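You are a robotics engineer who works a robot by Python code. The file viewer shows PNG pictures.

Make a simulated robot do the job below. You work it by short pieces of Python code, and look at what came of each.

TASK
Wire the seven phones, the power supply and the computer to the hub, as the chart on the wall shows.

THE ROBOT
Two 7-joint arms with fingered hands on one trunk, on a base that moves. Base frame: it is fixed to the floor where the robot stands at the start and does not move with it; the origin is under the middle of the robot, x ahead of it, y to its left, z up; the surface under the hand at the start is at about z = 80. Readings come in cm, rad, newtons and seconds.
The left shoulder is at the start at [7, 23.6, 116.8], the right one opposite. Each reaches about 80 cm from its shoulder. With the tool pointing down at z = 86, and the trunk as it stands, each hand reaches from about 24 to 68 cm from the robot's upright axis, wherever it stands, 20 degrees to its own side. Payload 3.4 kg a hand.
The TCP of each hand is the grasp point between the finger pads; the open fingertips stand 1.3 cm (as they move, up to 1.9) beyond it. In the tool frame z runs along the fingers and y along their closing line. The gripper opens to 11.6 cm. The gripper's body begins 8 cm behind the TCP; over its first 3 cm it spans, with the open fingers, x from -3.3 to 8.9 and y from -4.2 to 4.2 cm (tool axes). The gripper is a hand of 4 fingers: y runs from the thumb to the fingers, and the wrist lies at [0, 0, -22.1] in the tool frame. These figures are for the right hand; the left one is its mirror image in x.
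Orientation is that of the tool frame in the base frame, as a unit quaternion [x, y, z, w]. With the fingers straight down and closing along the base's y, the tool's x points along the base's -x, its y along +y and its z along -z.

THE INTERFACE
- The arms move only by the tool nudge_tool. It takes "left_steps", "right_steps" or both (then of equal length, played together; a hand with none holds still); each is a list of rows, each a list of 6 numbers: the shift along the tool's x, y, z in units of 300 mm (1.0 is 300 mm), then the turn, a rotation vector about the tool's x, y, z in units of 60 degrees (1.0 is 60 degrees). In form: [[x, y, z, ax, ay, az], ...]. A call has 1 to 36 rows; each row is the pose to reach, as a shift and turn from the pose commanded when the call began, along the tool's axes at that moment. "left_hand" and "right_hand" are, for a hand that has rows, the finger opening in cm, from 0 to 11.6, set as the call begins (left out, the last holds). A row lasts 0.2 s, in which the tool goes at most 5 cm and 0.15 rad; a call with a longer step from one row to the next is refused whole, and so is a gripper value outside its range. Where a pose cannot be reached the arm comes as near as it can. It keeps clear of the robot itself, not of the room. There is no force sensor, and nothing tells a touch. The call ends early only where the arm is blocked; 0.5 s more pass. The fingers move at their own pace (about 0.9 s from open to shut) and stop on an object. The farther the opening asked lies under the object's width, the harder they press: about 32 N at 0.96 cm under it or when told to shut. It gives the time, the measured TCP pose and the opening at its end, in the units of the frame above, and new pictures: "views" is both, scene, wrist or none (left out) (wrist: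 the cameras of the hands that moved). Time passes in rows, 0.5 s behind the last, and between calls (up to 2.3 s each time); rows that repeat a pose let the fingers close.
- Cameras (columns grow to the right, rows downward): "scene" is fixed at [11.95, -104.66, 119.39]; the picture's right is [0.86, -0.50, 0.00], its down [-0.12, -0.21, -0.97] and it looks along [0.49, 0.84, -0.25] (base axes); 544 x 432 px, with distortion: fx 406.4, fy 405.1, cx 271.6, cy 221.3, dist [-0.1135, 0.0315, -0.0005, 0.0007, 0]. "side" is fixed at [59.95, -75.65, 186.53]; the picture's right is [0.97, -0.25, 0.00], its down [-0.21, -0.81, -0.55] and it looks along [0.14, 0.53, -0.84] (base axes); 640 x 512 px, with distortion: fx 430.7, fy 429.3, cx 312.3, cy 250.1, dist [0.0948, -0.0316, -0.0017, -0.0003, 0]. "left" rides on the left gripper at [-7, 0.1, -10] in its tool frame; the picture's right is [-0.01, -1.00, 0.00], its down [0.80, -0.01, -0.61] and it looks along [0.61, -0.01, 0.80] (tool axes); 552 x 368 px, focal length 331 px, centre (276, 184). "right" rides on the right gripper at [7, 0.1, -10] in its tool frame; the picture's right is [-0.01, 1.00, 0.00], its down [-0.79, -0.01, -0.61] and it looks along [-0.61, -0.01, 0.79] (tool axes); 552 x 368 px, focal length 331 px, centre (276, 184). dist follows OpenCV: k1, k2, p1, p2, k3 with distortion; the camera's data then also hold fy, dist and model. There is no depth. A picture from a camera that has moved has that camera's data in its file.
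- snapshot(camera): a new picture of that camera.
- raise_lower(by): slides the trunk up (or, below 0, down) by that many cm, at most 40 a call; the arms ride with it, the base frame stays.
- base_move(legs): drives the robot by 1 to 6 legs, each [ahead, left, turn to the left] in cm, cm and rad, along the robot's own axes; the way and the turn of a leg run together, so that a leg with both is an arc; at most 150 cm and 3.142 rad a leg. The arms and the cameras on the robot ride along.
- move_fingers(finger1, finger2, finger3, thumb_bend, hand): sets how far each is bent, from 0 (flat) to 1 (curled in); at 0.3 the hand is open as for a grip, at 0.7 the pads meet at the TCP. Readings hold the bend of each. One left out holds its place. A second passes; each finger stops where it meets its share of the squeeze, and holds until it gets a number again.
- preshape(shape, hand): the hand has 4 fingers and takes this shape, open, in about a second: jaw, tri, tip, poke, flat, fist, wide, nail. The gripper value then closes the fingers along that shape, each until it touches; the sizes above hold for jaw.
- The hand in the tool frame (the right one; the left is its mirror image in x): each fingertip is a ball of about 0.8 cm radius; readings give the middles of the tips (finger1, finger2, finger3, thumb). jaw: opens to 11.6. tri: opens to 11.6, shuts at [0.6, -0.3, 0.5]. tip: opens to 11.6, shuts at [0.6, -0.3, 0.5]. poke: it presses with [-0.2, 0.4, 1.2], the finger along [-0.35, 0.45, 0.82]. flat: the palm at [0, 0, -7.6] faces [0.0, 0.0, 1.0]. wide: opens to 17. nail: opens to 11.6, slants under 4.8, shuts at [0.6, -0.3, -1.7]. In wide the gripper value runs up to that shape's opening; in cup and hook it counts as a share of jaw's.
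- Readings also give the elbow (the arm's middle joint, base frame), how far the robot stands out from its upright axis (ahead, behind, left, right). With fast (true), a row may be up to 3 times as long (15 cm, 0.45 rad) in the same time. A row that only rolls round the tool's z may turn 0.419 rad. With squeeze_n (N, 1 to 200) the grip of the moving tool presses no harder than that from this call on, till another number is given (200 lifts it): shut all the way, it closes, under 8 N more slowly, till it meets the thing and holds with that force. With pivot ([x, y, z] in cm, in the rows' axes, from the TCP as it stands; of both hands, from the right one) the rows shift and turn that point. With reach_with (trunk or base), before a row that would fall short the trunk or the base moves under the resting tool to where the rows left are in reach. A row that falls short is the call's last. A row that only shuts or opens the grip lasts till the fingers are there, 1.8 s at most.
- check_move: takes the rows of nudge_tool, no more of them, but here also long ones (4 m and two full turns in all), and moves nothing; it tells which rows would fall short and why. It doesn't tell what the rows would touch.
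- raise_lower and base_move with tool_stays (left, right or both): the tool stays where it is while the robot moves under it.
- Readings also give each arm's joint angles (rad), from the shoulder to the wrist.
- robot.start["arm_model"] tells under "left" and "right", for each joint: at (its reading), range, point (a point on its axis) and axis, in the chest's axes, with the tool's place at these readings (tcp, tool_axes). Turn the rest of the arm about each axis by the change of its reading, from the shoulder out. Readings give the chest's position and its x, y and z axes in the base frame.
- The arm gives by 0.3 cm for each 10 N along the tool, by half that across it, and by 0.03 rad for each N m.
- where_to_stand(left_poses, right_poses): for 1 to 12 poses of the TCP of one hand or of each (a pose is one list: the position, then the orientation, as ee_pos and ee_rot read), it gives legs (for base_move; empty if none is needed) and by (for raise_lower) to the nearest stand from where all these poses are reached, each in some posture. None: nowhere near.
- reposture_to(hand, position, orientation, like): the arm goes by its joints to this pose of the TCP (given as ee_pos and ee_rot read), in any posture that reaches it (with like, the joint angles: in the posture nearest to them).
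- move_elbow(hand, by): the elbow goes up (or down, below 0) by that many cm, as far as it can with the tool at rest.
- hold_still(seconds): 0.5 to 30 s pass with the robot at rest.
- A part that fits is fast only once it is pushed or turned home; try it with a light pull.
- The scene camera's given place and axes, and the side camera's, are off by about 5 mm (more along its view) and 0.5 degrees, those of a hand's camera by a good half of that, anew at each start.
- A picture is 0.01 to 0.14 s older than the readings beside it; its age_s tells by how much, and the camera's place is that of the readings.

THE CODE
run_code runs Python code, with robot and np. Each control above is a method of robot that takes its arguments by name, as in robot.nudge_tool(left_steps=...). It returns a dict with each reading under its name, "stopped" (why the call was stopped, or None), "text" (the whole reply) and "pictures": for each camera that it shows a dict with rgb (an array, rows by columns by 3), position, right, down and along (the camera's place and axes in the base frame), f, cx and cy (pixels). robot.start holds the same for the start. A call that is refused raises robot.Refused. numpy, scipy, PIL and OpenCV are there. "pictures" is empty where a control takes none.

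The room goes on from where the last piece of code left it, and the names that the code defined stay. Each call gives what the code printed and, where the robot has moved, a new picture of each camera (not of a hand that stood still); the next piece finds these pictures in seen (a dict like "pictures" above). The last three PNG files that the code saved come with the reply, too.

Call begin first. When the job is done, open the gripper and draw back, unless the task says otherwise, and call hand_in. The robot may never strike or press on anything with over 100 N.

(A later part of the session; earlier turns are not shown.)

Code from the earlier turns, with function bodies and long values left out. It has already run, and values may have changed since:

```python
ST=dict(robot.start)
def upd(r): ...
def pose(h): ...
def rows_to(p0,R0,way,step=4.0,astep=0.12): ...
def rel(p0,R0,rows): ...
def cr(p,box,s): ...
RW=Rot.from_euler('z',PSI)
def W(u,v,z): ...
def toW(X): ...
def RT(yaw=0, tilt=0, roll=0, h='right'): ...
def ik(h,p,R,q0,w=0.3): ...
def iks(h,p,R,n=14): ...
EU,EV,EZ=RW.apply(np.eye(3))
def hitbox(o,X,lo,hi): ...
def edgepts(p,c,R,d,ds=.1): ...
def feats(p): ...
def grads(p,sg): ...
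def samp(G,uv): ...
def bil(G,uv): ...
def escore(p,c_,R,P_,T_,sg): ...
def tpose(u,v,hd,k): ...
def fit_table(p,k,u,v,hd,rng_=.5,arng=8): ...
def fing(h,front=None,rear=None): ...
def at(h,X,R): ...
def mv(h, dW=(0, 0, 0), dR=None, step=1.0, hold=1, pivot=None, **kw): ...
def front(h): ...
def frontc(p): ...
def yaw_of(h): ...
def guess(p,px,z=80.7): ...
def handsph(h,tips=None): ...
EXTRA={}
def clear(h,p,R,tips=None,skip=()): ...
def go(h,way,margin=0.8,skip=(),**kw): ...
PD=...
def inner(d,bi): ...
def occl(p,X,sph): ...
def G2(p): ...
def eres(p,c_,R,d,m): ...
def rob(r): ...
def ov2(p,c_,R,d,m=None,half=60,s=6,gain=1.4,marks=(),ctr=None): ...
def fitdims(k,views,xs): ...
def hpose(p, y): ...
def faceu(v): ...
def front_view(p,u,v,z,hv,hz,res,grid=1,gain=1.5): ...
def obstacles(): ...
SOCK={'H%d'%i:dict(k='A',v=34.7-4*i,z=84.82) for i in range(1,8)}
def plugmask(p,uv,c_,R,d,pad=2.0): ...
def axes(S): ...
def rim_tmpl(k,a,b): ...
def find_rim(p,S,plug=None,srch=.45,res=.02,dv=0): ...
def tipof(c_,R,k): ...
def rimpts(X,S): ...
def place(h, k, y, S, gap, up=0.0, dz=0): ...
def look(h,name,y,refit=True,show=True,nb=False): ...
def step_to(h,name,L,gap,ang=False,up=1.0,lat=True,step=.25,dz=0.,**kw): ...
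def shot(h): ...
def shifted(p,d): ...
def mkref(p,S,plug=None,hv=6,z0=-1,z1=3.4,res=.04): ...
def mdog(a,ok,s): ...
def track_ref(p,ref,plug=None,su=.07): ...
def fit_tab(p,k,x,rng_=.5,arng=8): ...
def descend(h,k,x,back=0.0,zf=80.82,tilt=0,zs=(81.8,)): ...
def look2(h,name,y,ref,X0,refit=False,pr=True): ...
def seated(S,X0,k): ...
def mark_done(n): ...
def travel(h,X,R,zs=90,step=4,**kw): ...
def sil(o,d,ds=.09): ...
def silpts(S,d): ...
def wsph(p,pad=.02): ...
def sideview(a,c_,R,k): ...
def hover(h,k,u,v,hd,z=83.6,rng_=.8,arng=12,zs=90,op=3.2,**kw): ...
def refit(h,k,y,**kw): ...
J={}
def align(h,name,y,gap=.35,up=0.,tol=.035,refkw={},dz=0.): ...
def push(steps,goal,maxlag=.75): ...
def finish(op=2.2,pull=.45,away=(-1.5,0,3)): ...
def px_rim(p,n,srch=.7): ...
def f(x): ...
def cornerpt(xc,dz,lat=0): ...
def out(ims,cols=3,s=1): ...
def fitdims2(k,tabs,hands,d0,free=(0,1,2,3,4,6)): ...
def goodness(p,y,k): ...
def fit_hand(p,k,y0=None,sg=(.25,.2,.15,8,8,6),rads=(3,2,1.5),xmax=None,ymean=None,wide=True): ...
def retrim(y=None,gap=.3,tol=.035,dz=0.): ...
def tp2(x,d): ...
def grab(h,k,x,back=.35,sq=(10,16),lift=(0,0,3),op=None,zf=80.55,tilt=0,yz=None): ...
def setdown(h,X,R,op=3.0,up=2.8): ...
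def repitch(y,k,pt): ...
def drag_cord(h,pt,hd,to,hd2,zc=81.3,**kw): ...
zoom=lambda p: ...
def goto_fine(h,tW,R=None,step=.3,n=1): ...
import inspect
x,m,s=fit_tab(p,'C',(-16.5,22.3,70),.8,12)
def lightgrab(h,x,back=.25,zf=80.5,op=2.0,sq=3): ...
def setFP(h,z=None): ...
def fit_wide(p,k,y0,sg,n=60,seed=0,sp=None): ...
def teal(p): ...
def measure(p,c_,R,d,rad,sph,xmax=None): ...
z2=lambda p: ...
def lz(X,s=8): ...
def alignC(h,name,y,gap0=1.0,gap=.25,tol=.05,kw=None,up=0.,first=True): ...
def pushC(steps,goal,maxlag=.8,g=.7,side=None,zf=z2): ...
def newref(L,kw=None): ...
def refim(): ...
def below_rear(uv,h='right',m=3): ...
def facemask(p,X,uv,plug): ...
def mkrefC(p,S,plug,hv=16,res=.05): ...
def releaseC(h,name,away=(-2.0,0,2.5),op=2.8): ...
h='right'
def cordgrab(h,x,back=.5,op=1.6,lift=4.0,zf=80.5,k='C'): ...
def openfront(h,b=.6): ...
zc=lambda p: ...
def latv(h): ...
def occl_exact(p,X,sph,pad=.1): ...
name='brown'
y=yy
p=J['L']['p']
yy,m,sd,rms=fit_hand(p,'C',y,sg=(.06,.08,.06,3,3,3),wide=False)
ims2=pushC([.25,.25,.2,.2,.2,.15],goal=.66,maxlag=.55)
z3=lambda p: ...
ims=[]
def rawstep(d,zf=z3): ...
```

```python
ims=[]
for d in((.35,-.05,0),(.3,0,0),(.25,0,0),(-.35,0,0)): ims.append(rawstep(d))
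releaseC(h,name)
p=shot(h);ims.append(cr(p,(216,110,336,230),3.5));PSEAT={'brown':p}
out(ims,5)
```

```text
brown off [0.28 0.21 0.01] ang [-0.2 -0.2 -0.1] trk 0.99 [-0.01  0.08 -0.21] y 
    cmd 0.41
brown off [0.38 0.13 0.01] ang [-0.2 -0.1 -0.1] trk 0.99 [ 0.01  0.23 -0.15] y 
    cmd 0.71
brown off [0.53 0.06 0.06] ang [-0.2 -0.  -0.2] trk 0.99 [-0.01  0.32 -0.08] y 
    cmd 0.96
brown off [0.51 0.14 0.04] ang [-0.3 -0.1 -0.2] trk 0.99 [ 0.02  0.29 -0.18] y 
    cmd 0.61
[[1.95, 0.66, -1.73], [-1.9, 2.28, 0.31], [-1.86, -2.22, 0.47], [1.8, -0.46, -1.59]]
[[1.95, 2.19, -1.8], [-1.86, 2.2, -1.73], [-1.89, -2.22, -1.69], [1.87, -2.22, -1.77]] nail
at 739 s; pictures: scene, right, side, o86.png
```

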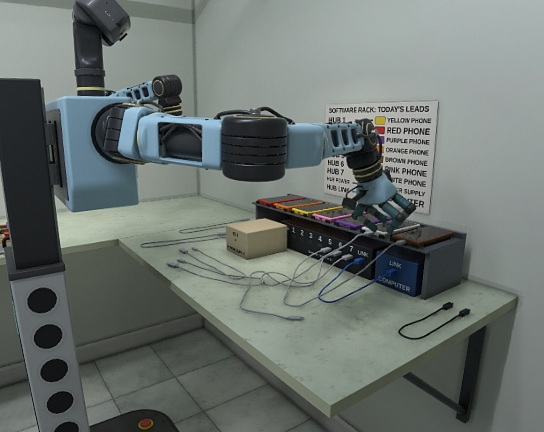

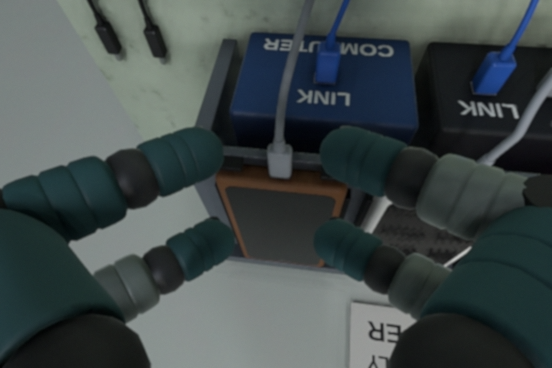

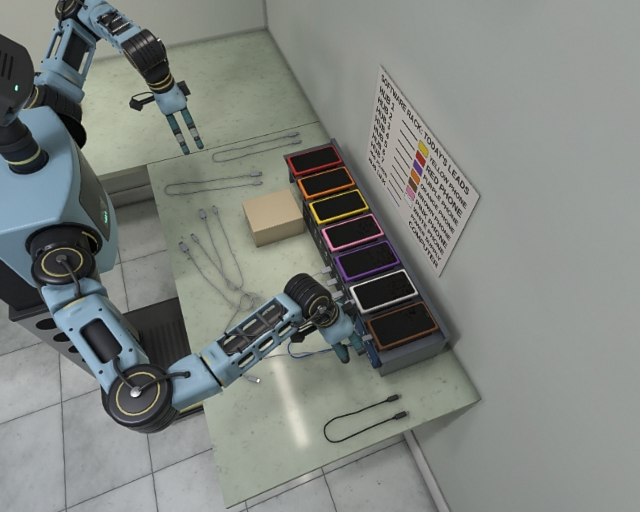

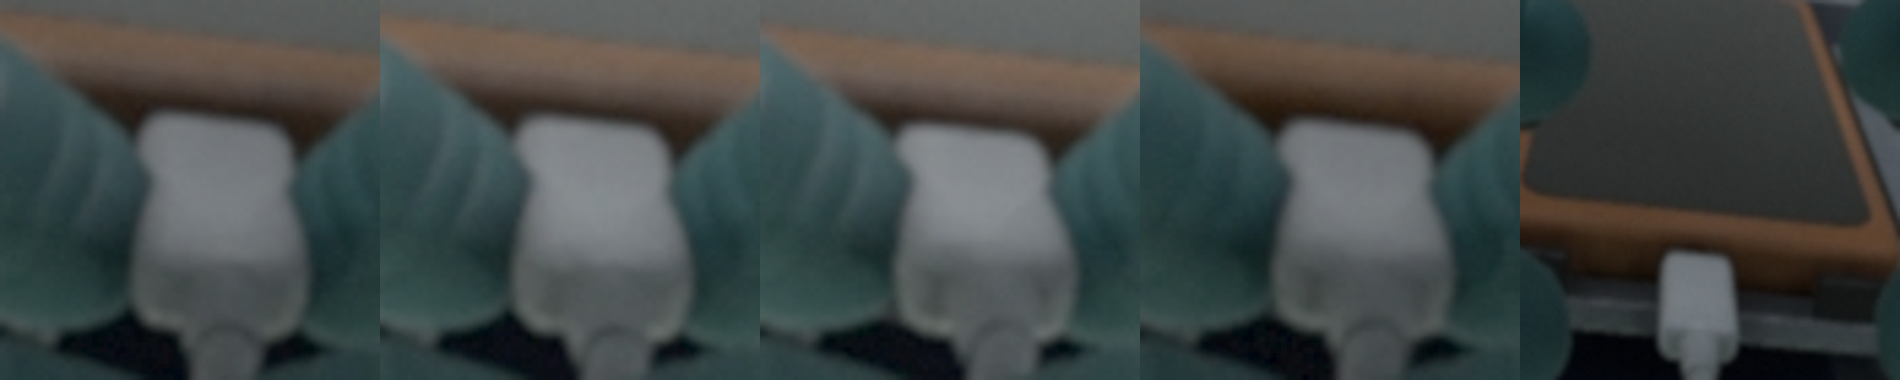

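```python
J['modeC']=False
go(h,[at(h,W(-14,-5,99),RT(0,10)),at(h,W(-20,15,97),RT(40,0))],step=4,hold=0,quiet=True)
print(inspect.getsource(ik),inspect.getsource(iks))
for X_,hd in((W(-30,48.7,80.5),92),(W(-37.8,39.6,80.5),108),(W(-10,59.7,80.5),-8),(W(-26,49,80.5),92)):
    t=at(h,X_,RT(hd,0));t0=(t[0]+9*EZ,t[1])
    print(robot.check_move(right_steps=rel(*pose(h),rows_to(*pose(h),[t0,t],12,.5)))['text'][:500],'\n')
print(ST['robot x, y, heading'] if 'robot x, y, heading' in ST else list(ST))
```

```text
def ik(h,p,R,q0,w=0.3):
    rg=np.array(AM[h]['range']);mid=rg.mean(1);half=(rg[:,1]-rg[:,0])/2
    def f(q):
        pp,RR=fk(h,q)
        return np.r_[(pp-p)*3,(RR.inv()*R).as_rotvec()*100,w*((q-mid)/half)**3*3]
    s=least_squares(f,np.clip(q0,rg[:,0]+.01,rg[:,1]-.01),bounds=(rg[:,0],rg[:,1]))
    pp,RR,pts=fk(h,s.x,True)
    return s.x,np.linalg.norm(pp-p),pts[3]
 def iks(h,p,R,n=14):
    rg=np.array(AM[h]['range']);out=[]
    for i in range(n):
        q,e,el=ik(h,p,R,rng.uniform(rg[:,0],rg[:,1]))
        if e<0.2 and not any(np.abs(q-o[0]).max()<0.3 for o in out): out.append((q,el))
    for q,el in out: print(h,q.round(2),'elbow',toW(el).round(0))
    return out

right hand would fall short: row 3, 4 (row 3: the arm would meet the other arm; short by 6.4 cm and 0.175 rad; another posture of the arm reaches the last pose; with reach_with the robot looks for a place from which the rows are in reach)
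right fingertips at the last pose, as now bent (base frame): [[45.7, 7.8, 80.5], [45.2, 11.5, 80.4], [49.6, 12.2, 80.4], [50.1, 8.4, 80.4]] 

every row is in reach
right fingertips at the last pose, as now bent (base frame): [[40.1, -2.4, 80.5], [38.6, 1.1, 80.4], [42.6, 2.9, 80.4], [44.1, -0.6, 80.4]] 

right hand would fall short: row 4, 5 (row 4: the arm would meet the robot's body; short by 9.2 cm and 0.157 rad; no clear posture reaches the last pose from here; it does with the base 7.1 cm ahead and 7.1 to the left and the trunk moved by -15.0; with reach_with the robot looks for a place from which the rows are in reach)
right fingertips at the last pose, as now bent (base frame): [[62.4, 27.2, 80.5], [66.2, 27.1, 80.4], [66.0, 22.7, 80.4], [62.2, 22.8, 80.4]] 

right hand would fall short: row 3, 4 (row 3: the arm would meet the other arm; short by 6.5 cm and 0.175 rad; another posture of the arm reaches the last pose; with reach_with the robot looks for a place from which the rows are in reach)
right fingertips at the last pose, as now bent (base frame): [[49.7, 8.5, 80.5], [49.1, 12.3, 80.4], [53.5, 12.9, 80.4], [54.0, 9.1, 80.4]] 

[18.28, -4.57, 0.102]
at 742 s; pictures: scene, right, side
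```

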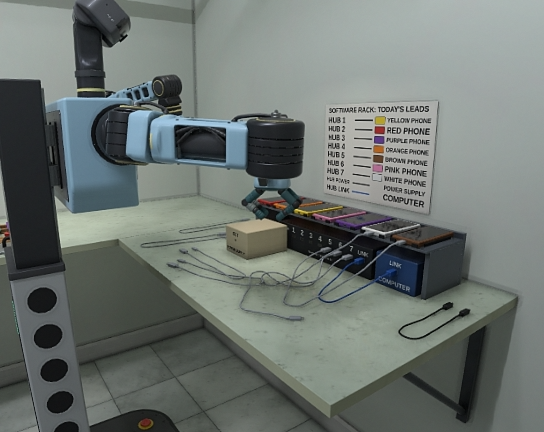

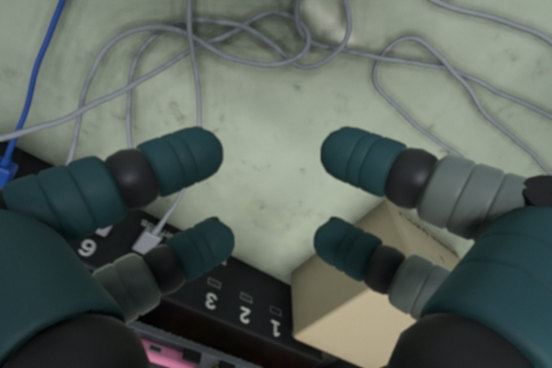

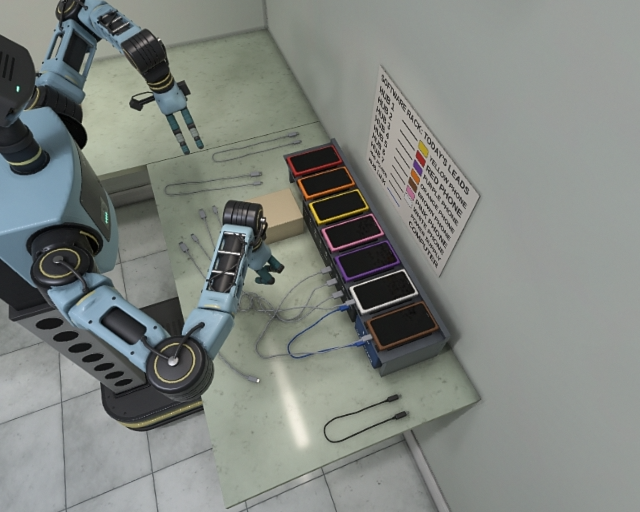

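```python
pl0,Rl0=pose('left');go('left',[(pl0+14*EV+2*EZ,Rl0)],step=4,quiet=True)
x,p,im=hover(h,'A',-38,40.3,108,zs=92)
y,ims=grab(h,'A',x,back=.45,zf=80.5,sq=(10,16))
print(ST['right_joint angles'])
out([im]+ims,3)
```

```text
hover [-37.38  39.13 106.32] 0.67 118
 plug [-37.41  39.22 106.47] 0.71 120 move [ 0.56 -0.41 -1.79] 1.9
 plug [-37.48  39.36 106.17] 0.7 74 move [-0.15  0.16 -1.13] 0.3
 closed [ 0.31 -0.04 -0.46 -0.48  4.41  0.57] 0.44 80.69 80.75 [[1.9, 0.77, -1.81], [-1.91, 1.41, -1.72], [-1.84, -1.45, -1.77], [1.86, -0.53, -1.73]]
 held [ 0.05 -0.03 -0.38  1.35  1.52 -0.1 ] 0.46 [[1.85, 0.76, -1.78], [-1.91, 1.31, -1.88], [-1.86, -1.28, -1.9], [1.9, -0.53, -1.87]]
[1.234, 0.258, -1.792, 2.14, 1.131, -1.501, -1.491]
at 755 s; pictures: scene, right, left, side, o87.png
```

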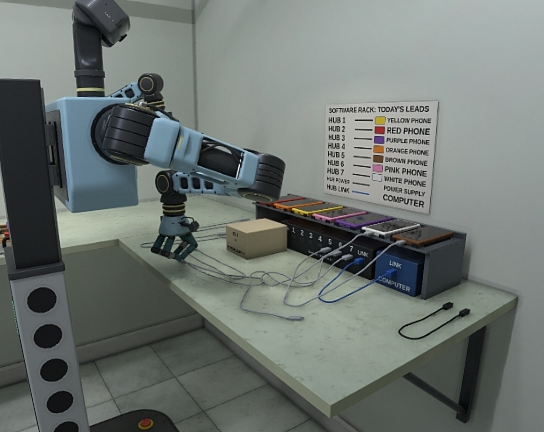

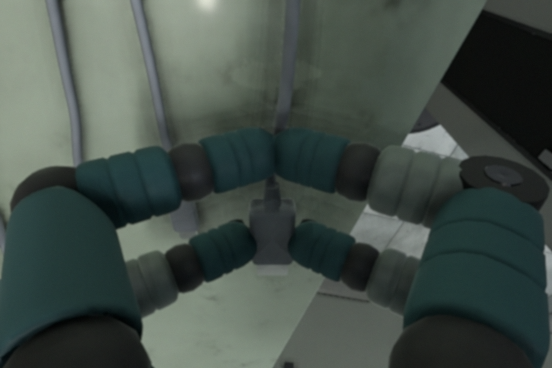

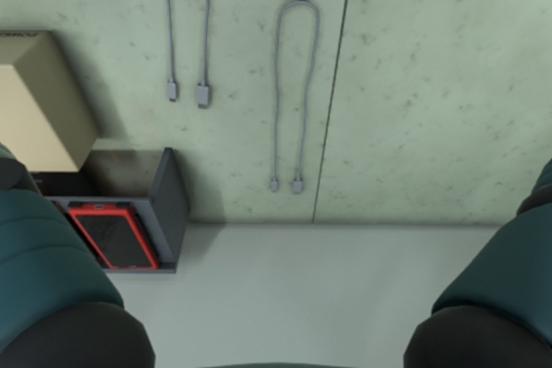

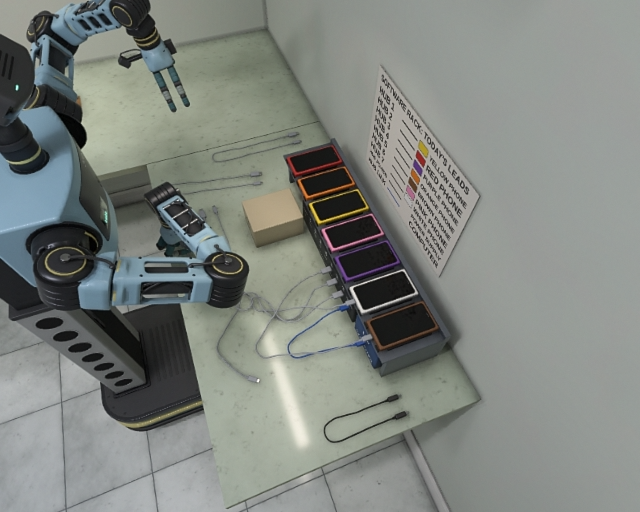

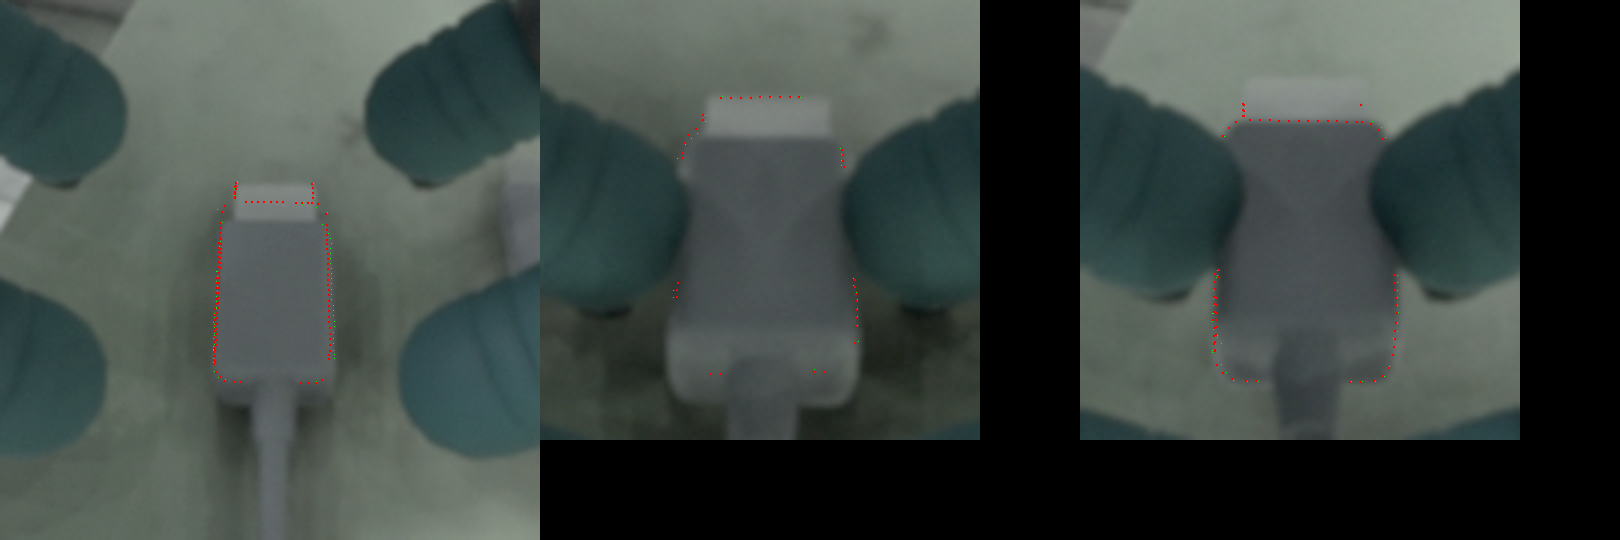

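```python
go(h,[at(h,W(-33,38,86),RT(95,0)),at(h,W(-24,31,86),RT(60,0)),at(h,W(-16,25,85),RT(25,0)),at(h,W(-12,22.5,83),RT(12,0))],step=2.5,hold=0,quiet=True)
setdown(h,W(-11,22.7,80.9),RT(12,0),op=2.8,up=2.6)
p=shot(h);x,m,s=fit_tab(p,'A',(-10.9,22.7,12),.8,12);print(x,s)
out([ov2(p,*tp2(x,PD['A']),PD['A'],m,90,3)])
```

```text
Traceback (most recent call last):
  File "code138", line 1, in <module>
    go(h,[at(h,W(-33,38,86),RT(95,0)),at(h,W(-24,31,86),RT(60,0)),at(h,W(-16,25,85),RT(25,0)),at(h,W(-12,22.5,83),RT(12,0))],step=2.5,hold=0,quiet=True)
    ~~^^^^^^^^^^^^^^^^^^^^^^^^^^^^^^^^^^^^^^^^^^^^^^^^^^^^^^^^^^^^^^^^^^^^^^^^^^^^^^^^^^^^^^^^^^^^^^^^^^^^^^^^^^^^^^^^^^^^^^^^^^^^^^^^^^^^^^^^^^^^^^^^^^
  File "code26", line 37, in go
    if cs[i][0]<min(margin,c0-.05): raise RuntimeError('too close %s at %s'%(cs[i],toW(rows[i][0])))
                                    ^^^^^^^^^^^^^^^^^^^^^^^^^^^^^^^^^^^^^^^^^^^^^^^^^^^^^^^^^^^^^^^^
RuntimeError: too close (np.float64(-0.04), 'psu') at [-17.722  24.197  83.35 ]
at 755 s; pictures: none, as the robot has not moved
```

```python
go(h,[at(h,W(-33,37,86),RT(95,0)),at(h,W(-26,28,87),RT(60,0)),at(h,W(-18,22,87),RT(25,0)),at(h,W(-13,21.3,84),RT(10,0)),at(h,W(-12,21.3,83),RT(8,0))],step=2.5,hold=0,quiet=True)
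setdown(h,W(-11,21.5,80.9),RT(8,0),op=2.8,up=2.6)
p=shot(h);x,m,s=fit_tab(p,'A',(-10.9,21.5,8),.8,12);print(x,s)
out([ov2(p,*tp2(x,PD['A']),PD['A'],m,90,3)])
```

```text
[-11.125  21.57  -14.873] 0.47181938375434435
at 763 s; pictures: scene, right, side, o88.png
```

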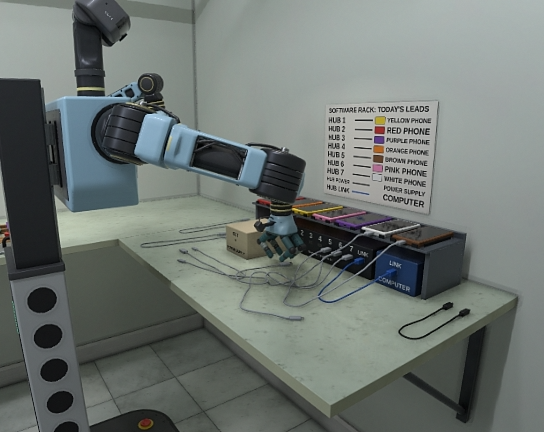

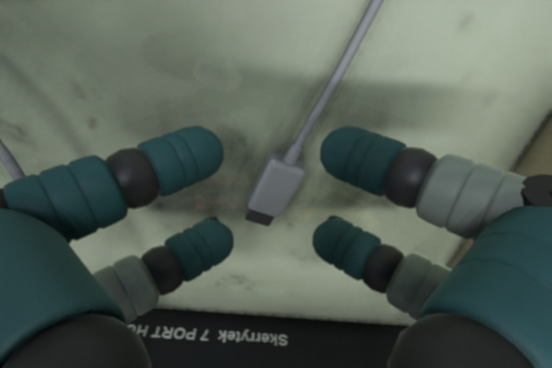

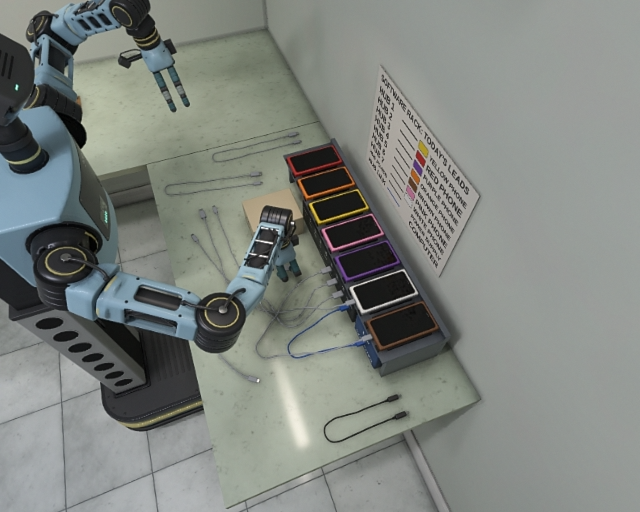

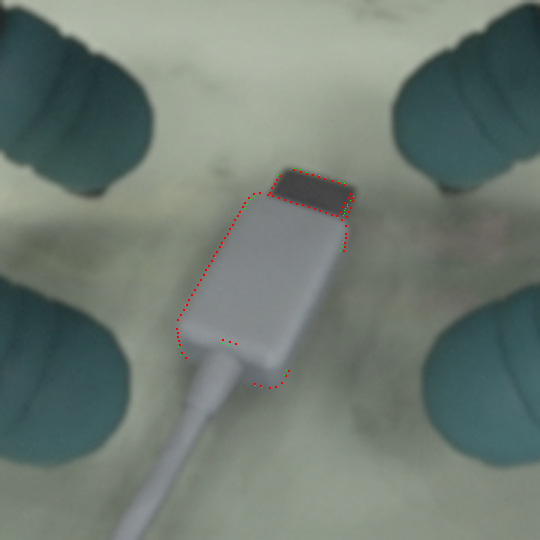

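```python
print(clear(h,*at(h,W(-11.5,21.7,80.6),RT(-15,0)),skip=('table',)))
y,ims=grab(h,'A',x,back=.5,zf=80.5,sq=(10,16),lift=(0,0,3.5))
go(h,[at(h,W(-12,19.5,85.5),RT(0,0))],step=2,hold=1,quiet=True)
y,im=refit(h,'A',y,sg=(.12,.15,.05,5,5,5))
out(ims+[im],3)
```

```text
(np.float64(1.37), 'psu')
 plug [-11.15  21.57 -14.88] 0.49 96 move [-0.71  0.17 -1.57] 23.0
 plug [-11.25  21.63 -15.27] 0.46 109 move [-0.04  0.06 -1.23] 0.7
 closed [ 0.63 -0.04 -0.34 -3.58  0.14 -0.09] 0.57 80.76 80.6 [[1.89, 0.82, -1.81], [-1.94, 1.37, -1.81], [-1.9, -1.37, -1.81], [1.86, -0.53, -1.77]]
 held [ 0.67 -0.03 -0.35 -2.86 -0.5  -0.34] 0.38 [[1.86, 0.71, -1.69], [-1.83, 1.3, -1.79], [-1.89, -1.28, -1.8], [1.8, -0.56, -1.65]]
 fit [ 0.67 -0.03 -0.35 -0.27 -0.46  0.  ] rms 0.31 69
at 776 s; pictures: scene, right, side, o89.png
```

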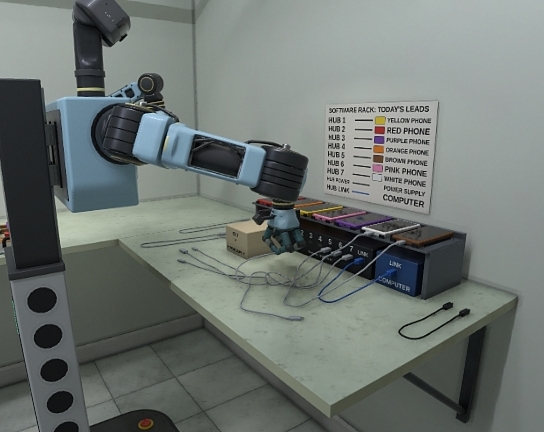

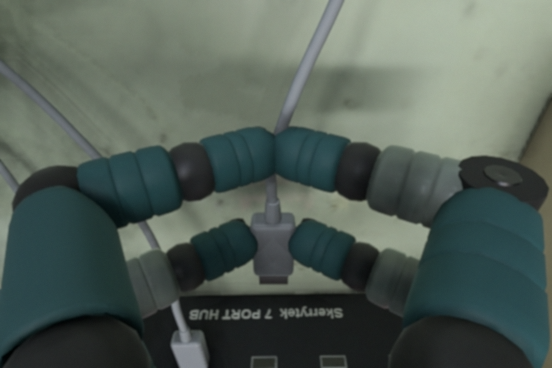

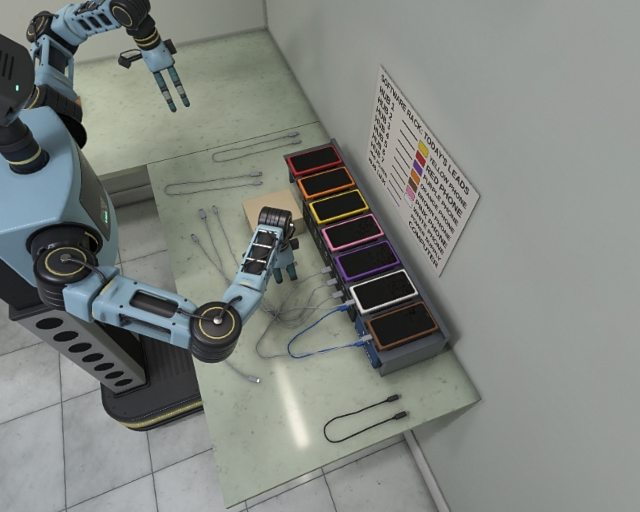

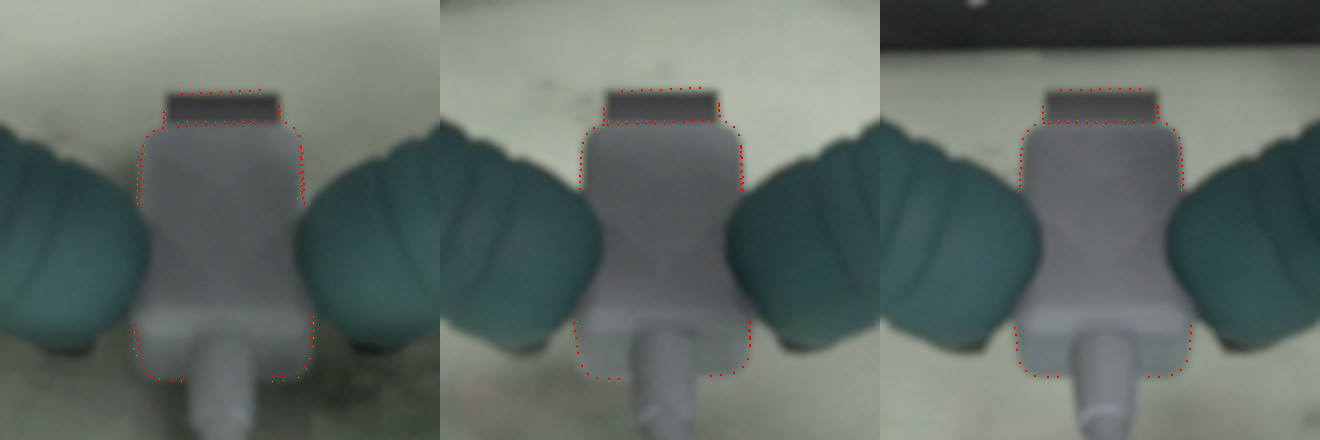

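```python
ims=align(h,'H4',y,up=1.5,tol=.05)
J['pushing']=False
L=J['L']
if np.abs(L['off'][1:]).max()<.08: ims+=push([.35,.3,.3,.25,.25,.2],goal=.9)
out(ims,4,.9)
```

```text
H4 tip-socket [-1.384 -0.031 -0.15 ] ang [-0.2 -1.4 -0.2] rim [0.88 1.  ] [0.063 0.043] y [ 0.67 -0.03 -0.35 -0.27 -0.46  0.  ]
H4 off [-0.93 -0.04  0.11] ang [ 0.3 -1.7 -0.3] trk 0.99 [-0.    0.02  0.  ] y 
H4 off [-0.49  0.02 -0.02] ang [ 0.2 -1.5 -0.1] trk 0.99 [-0.09  0.05  0.02] y 
H4 off [-0.32  0.04  0.03] ang [ 0.3 -1.6 -0.3] trk 0.98 [-0.    0.04  0.22] y 
H4 off [ 0.05  0.01 -0.03] ang [ 0.3 -1.6 -0.2] trk 0.98 [-0.04 -0.06 -0.01] y 
H4 off [ 0.23  0.03 -0.01] ang [ 0.3 -1.6 -0.3] trk 0.98 [-0.06  0.06 -0.06] y 
H4 off [0.41 0.08 0.01] ang [ 0.2 -1.7  0.2] trk 0.98 [-0.03 -0.05  0.06] y 
H4 off [0.42 0.05 0.01] ang [ 0.2 -1.7  0.3] trk 0.98 [-0.06 -0.05  0.07] y 
H4 off [0.59 0.07 0.06] ang [ 0.2 -1.6  0.2] trk 0.98 [-0.06  0.11  0.13] y 
H4 off [0.84 0.02 0.11] ang [ 0.2 -1.7  0.3] trk 0.98 [-0.11 -0.07  0.1 ] y 
 lag 0.49 [[1.86, 0.71, -1.69], [-1.83, 1.3, -1.79], [-1.89, -1.28, -1.8], [1.9, -0.48, -1.69]]
at 796 s; pictures: scene, right, side, o90.png
```

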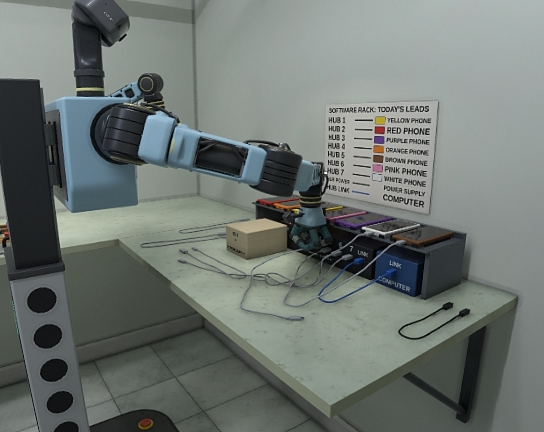

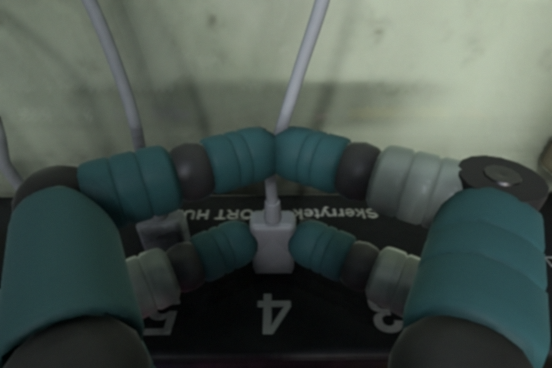

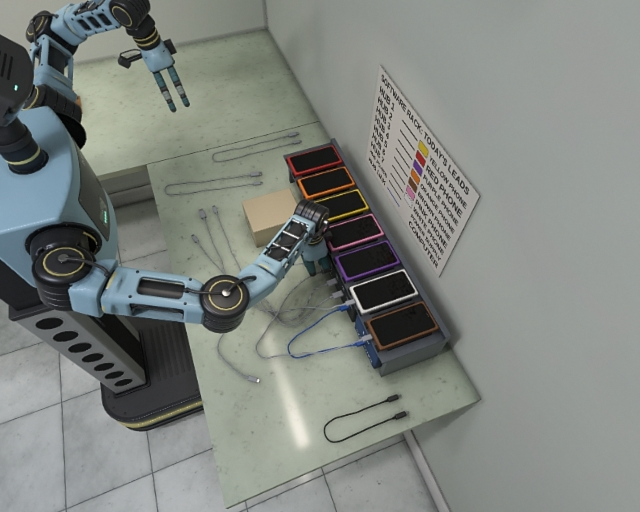

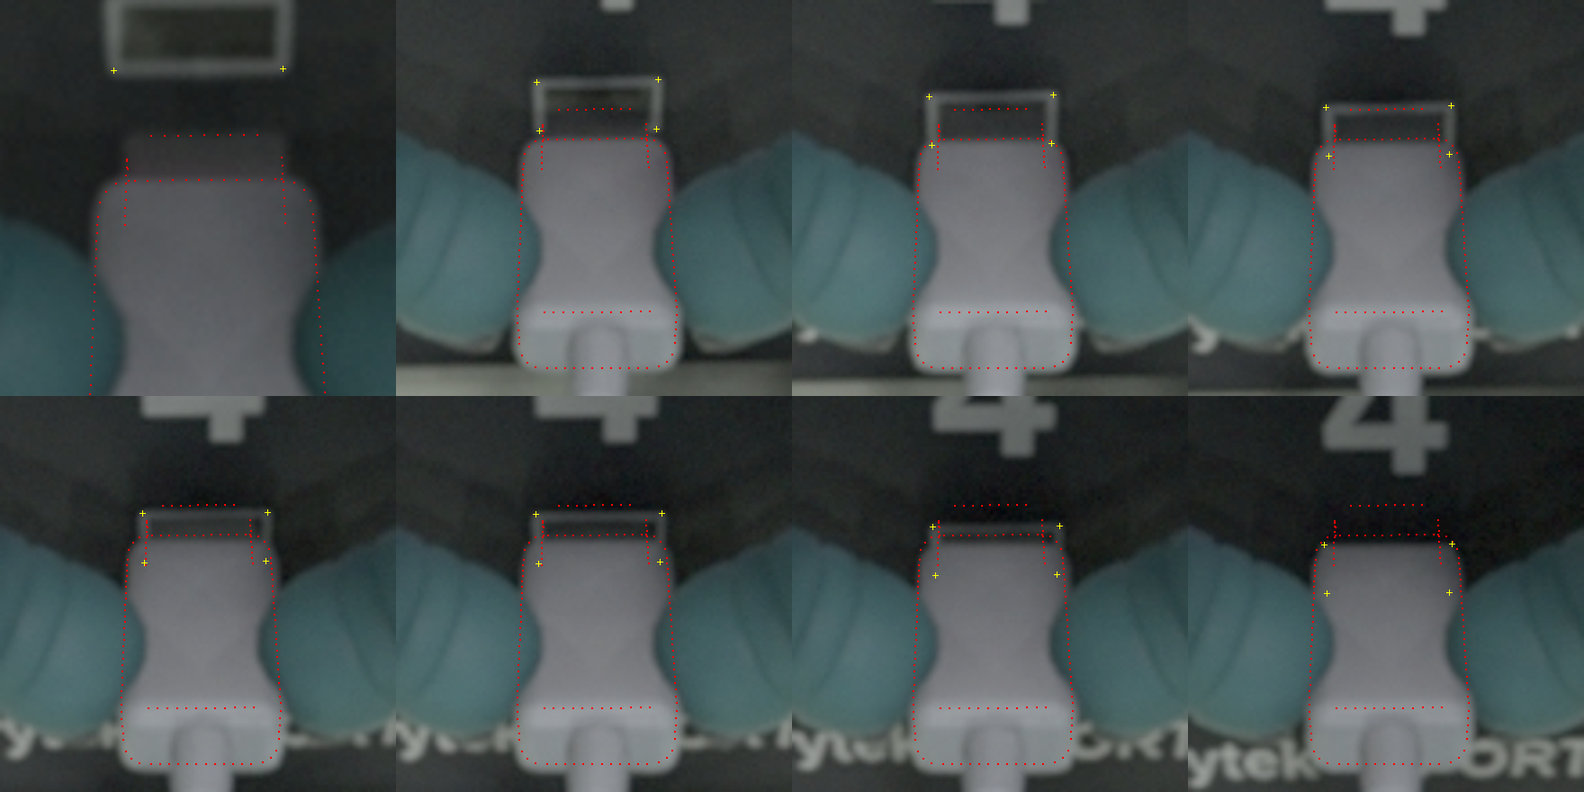

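```python
ims=push([.12],goal=1.0)+finish(op=2.1)
go(h,[at(h,W(-10,18,95),RT(0,0)),at(h,W(-20,18,100),RT(30,0))],step=4,hold=0,quiet=True,hand=3.2)
r=upd(robot.base_move(legs=[[0,14,0]]));print(r['stopped'],ST['robot x, y, heading'],toW(np.r_[ST['robot x, y, heading'][:2],0]),toW(pose('left')[0]))
out(ims,2)
```

```text
H4 off [0.96 0.04 0.15] ang [ 0.2 -1.6  0.2] trk 0.98 [-0.1   0.08 -0.07] y 
 lag 0.48 [[1.86, 0.71, -1.69], [-1.83, 1.3, -1.79], [-1.89, -1.28, -1.8], [1.9, -0.48, -1.69]]
None [16.32, 10.13, 0.106] [-61.315  49.832   0.   ] [-25.982  83.61  109.9  ]
at 808 s; pictures: scene, right, left, side, o91.png
```

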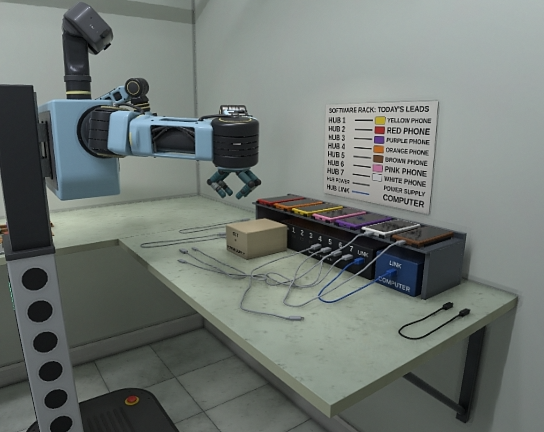

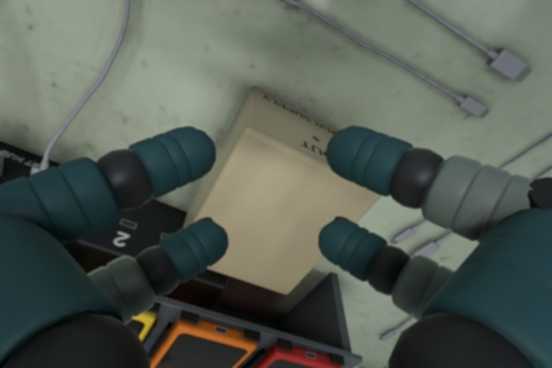

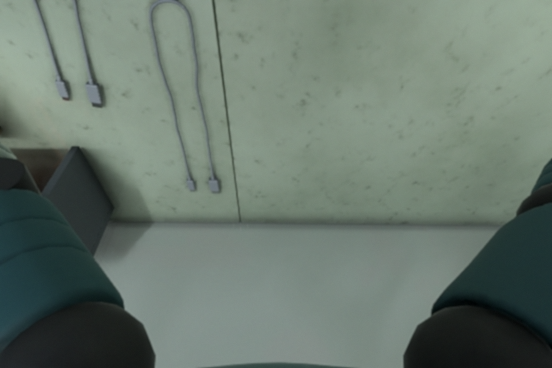

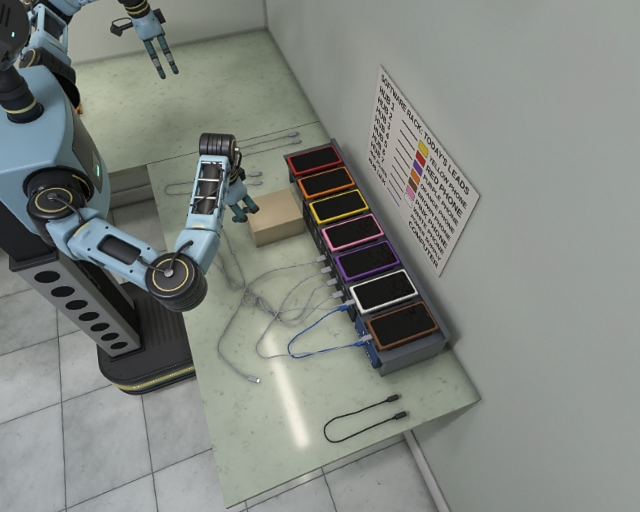

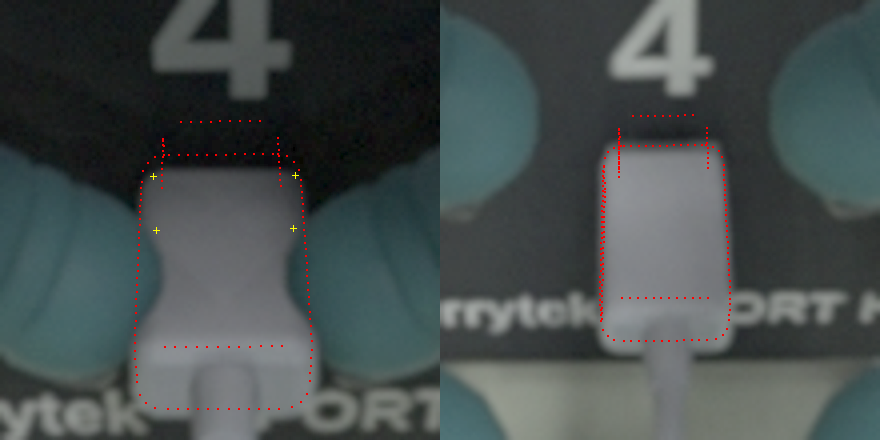

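```python
x,p,im=hover(h,'A',-30,49,92,zs=94,rng_=1.2)
out([im],1);print(ST['right_joint angles'])
```

```text
hover [-29.66  48.91  92.8 ] 0.59 139
[1.185, 0.497, -1.686, 2.093, 1.122, -1.485, -1.541]
at 812 s; pictures: scene, right, side, o92.png
```

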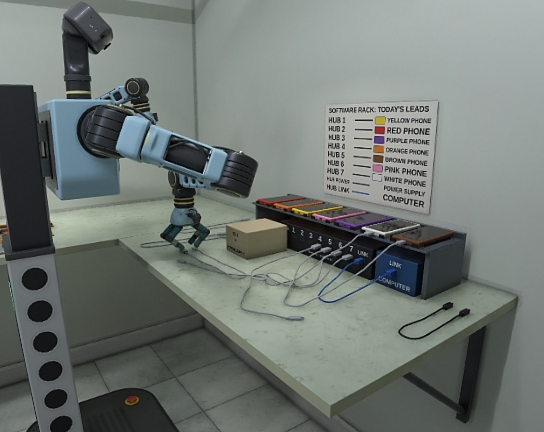

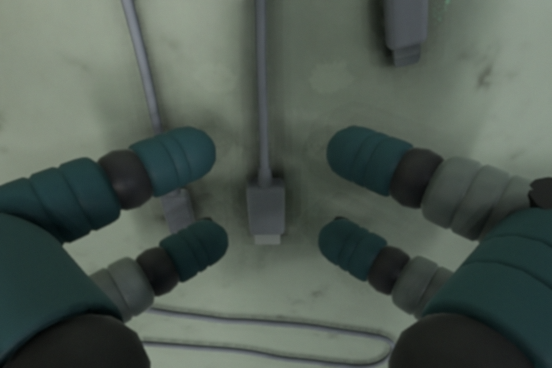

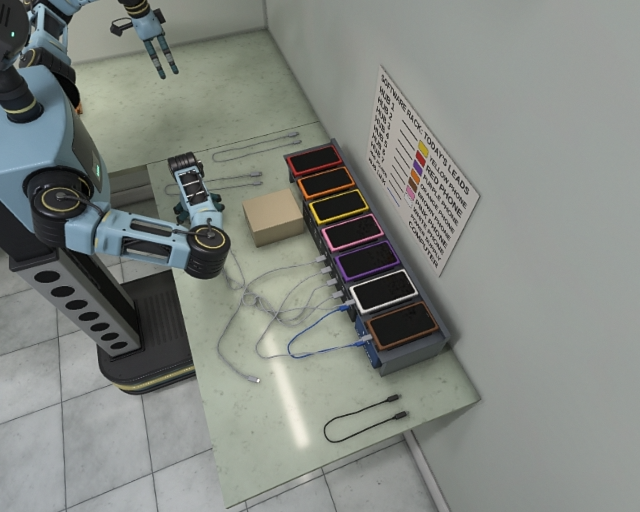

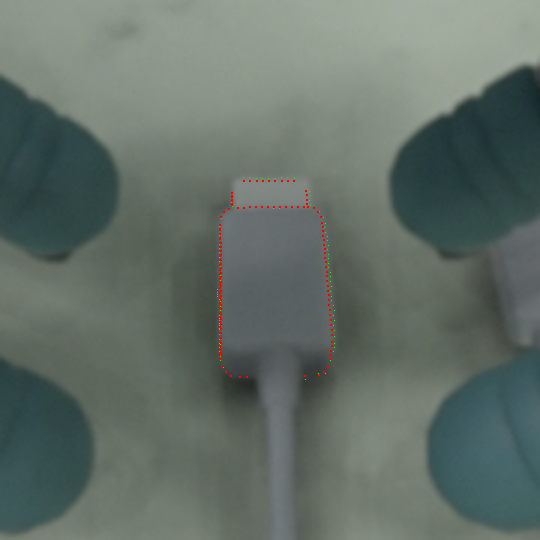

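```python
y,ims=grab(h,'A',x,back=.5,zf=80.5,sq=(10,16))
if y[0]>.3:
    go(h,[at(h,W(-30,46,86),RT(88,0)),at(h,W(-29,37,87),RT(70,0)),at(h,W(-25,28,88),RT(35,0)),at(h,W(-19,22.5,88),RT(10,0)),at(h,W(-12,22.2,86),RT(0,0))],step=2.5,hold=1,quiet=True)
    y,im=refit(h,'A',y,sg=(.12,.15,.05,5,5,5));ims.append(im)
out(ims,3)
```

```text
plug [-29.68  48.91  92.63] 0.75 140 move [ 0.28  0.46 -1.5 ] 0.5
 plug [-29.73  48.91  92.96] 0.77 138 move [ 0.06 -0.28 -1.3 ] 0.5
 closed [ 0.47 -0.   -0.35  0.11 -4.5  -0.52] 0.45 80.78 80.84 [[1.89, 0.92, -1.64], [-1.9, 1.43, -1.78], [-1.94, -1.4, -1.88], [1.92, -0.51, -1.66]]
 held [ 0.64  0.   -0.38  0.87 -1.69 -0.54] 0.33 [[1.9, 0.67, -1.67], [-1.91, 1.23, -1.79], [-1.86, -1.29, -1.86], [1.92, -0.51, -1.66]]
 fit [ 0.68 -0.01 -0.37  1.96 -0.6  -0.13] rms 0.28 81
at 829 s; pictures: scene, right, side, o93.png
```

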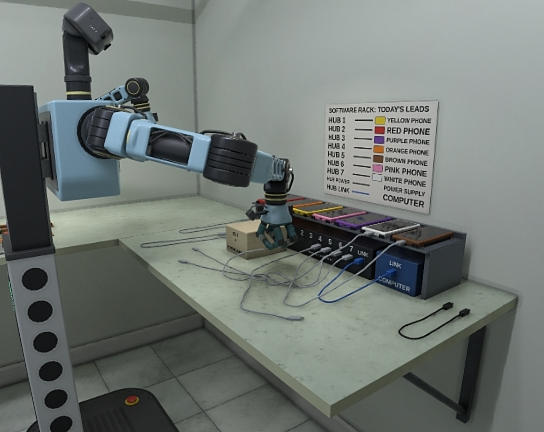

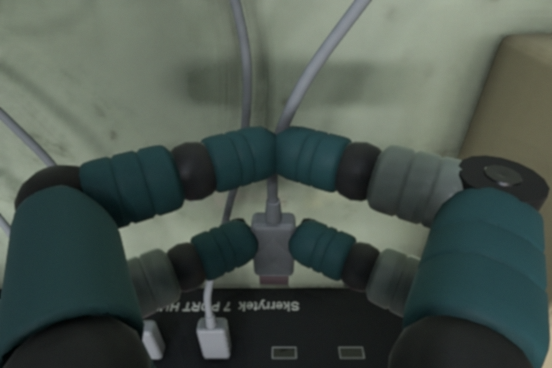

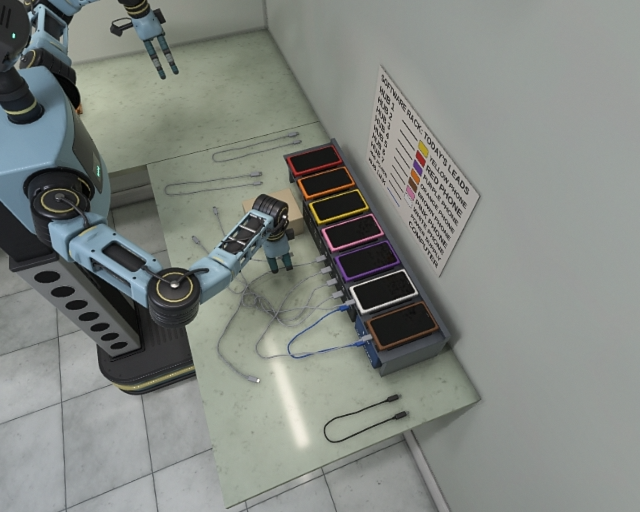

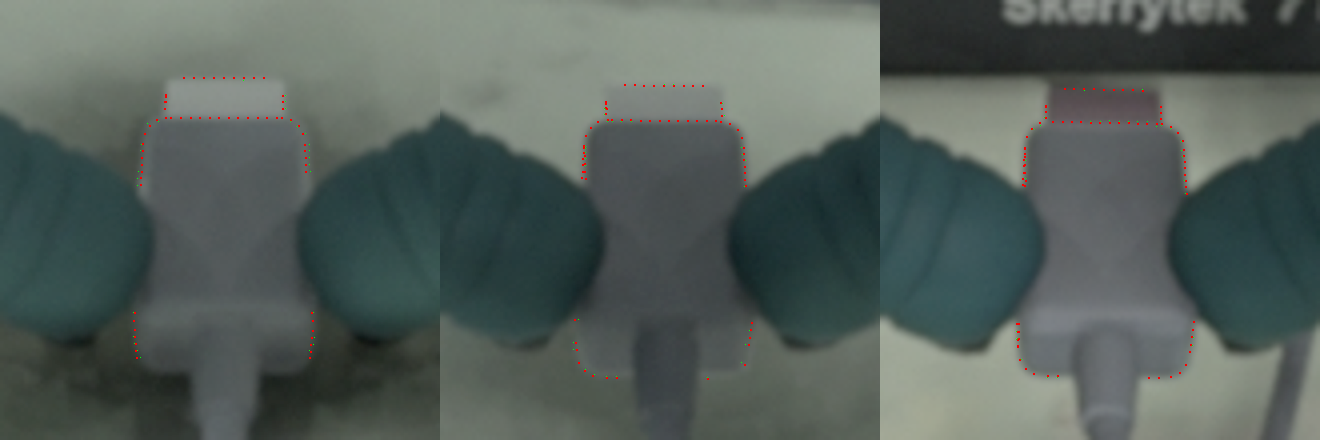

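```python
y[3]=1.0
print(clear(h,*place(h,'A',y,SOCK['H3'],-.8,1.5),skip=tuple(['phones']+[e for e in EXTRA if e.startswith('plug')])),clear(h,*place(h,'A',y,SOCK['H3'],0,1.5),skip=tuple(['phones','shelf2','shelf']+[e for e in EXTRA if e.startswith('plug')])))
ims=align(h,'H3',y,up=1.5,tol=.05)
J['pushing']=False
L=J['L']
if np.abs(L['off'][1:]).max()<.08: ims+=push([.35,.3,.3,.25,.25,.2],goal=.9)
out(ims,4,.9)
```

```text
(np.float64(0.09), 'shelf2') (np.float64(1.59), 'psu')
H3 tip-socket [-1.19  -0.004 -0.074] ang [ 0.2 -1.4 -0. ] rim [0.81 1.  ] [-0.084  0.025] y [ 0.68 -0.01 -0.37  1.   -0.6  -0.13]
H3 off [-1.    0.06 -0.07] ang [ 0.1 -1.5 -0.2] trk 0.99 [ 0.04 -0.08 -0.  ] y 
H3 off [-0.28 -0.05 -0.03] ang [ 0.1 -1.3 -0.1] trk 0.99 [ 0.02 -0.04  0.01] y 
H3 off [-0.38 -0.02  0.09] ang [ 0.2 -1.5 -0.2] trk 0.99 [ 0.12 -0.11  0.03] y 
H3 off [-0.24  0.01 -0.  ] ang [ 0.2 -1.5 -0.1] trk 0.99 [ 0.02 -0.06  0.01] y 
H3 off [ 0.09 -0.05 -0.11] ang [ 0.2 -1.5 -0.1] trk 0.98 [ 0.06 -0.01  0.07] y 
H3 off [ 0.25 -0.06 -0.1 ] ang [ 0.  -1.5 -0.2] trk 0.99 [-0.02 -0.14  0.06] y 
H3 off [ 0.43 -0.02 -0.09] ang [ 0.1 -1.5 -0.1] trk 0.99 [ 0.06 -0.16  0.18] y 
H3 off [ 0.59 -0.04 -0.14] ang [ 0.2 -1.6 -0.1] trk 0.99 [ 0.   -0.1   0.02] y 
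H3 off [ 0.8  -0.02 -0.09] ang [ 0.2 -1.6 -0.1] trk 0.99 [ 0.01 -0.15  0.07] y 
H3 off [ 1.04 -0.02 -0.1 ] ang [ 0.1 -1.7 -0.1] trk 0.99 [-0.05 -0.03  0.01] y 
 lag 0.37 [[1.9, 0.67, -1.67], [-1.91, 1.23, -1.79], [-1.86, -1.29, -1.86], [1.86, -0.41, -1.66]]
at 845 s; pictures: scene, right, side, o94.png
```

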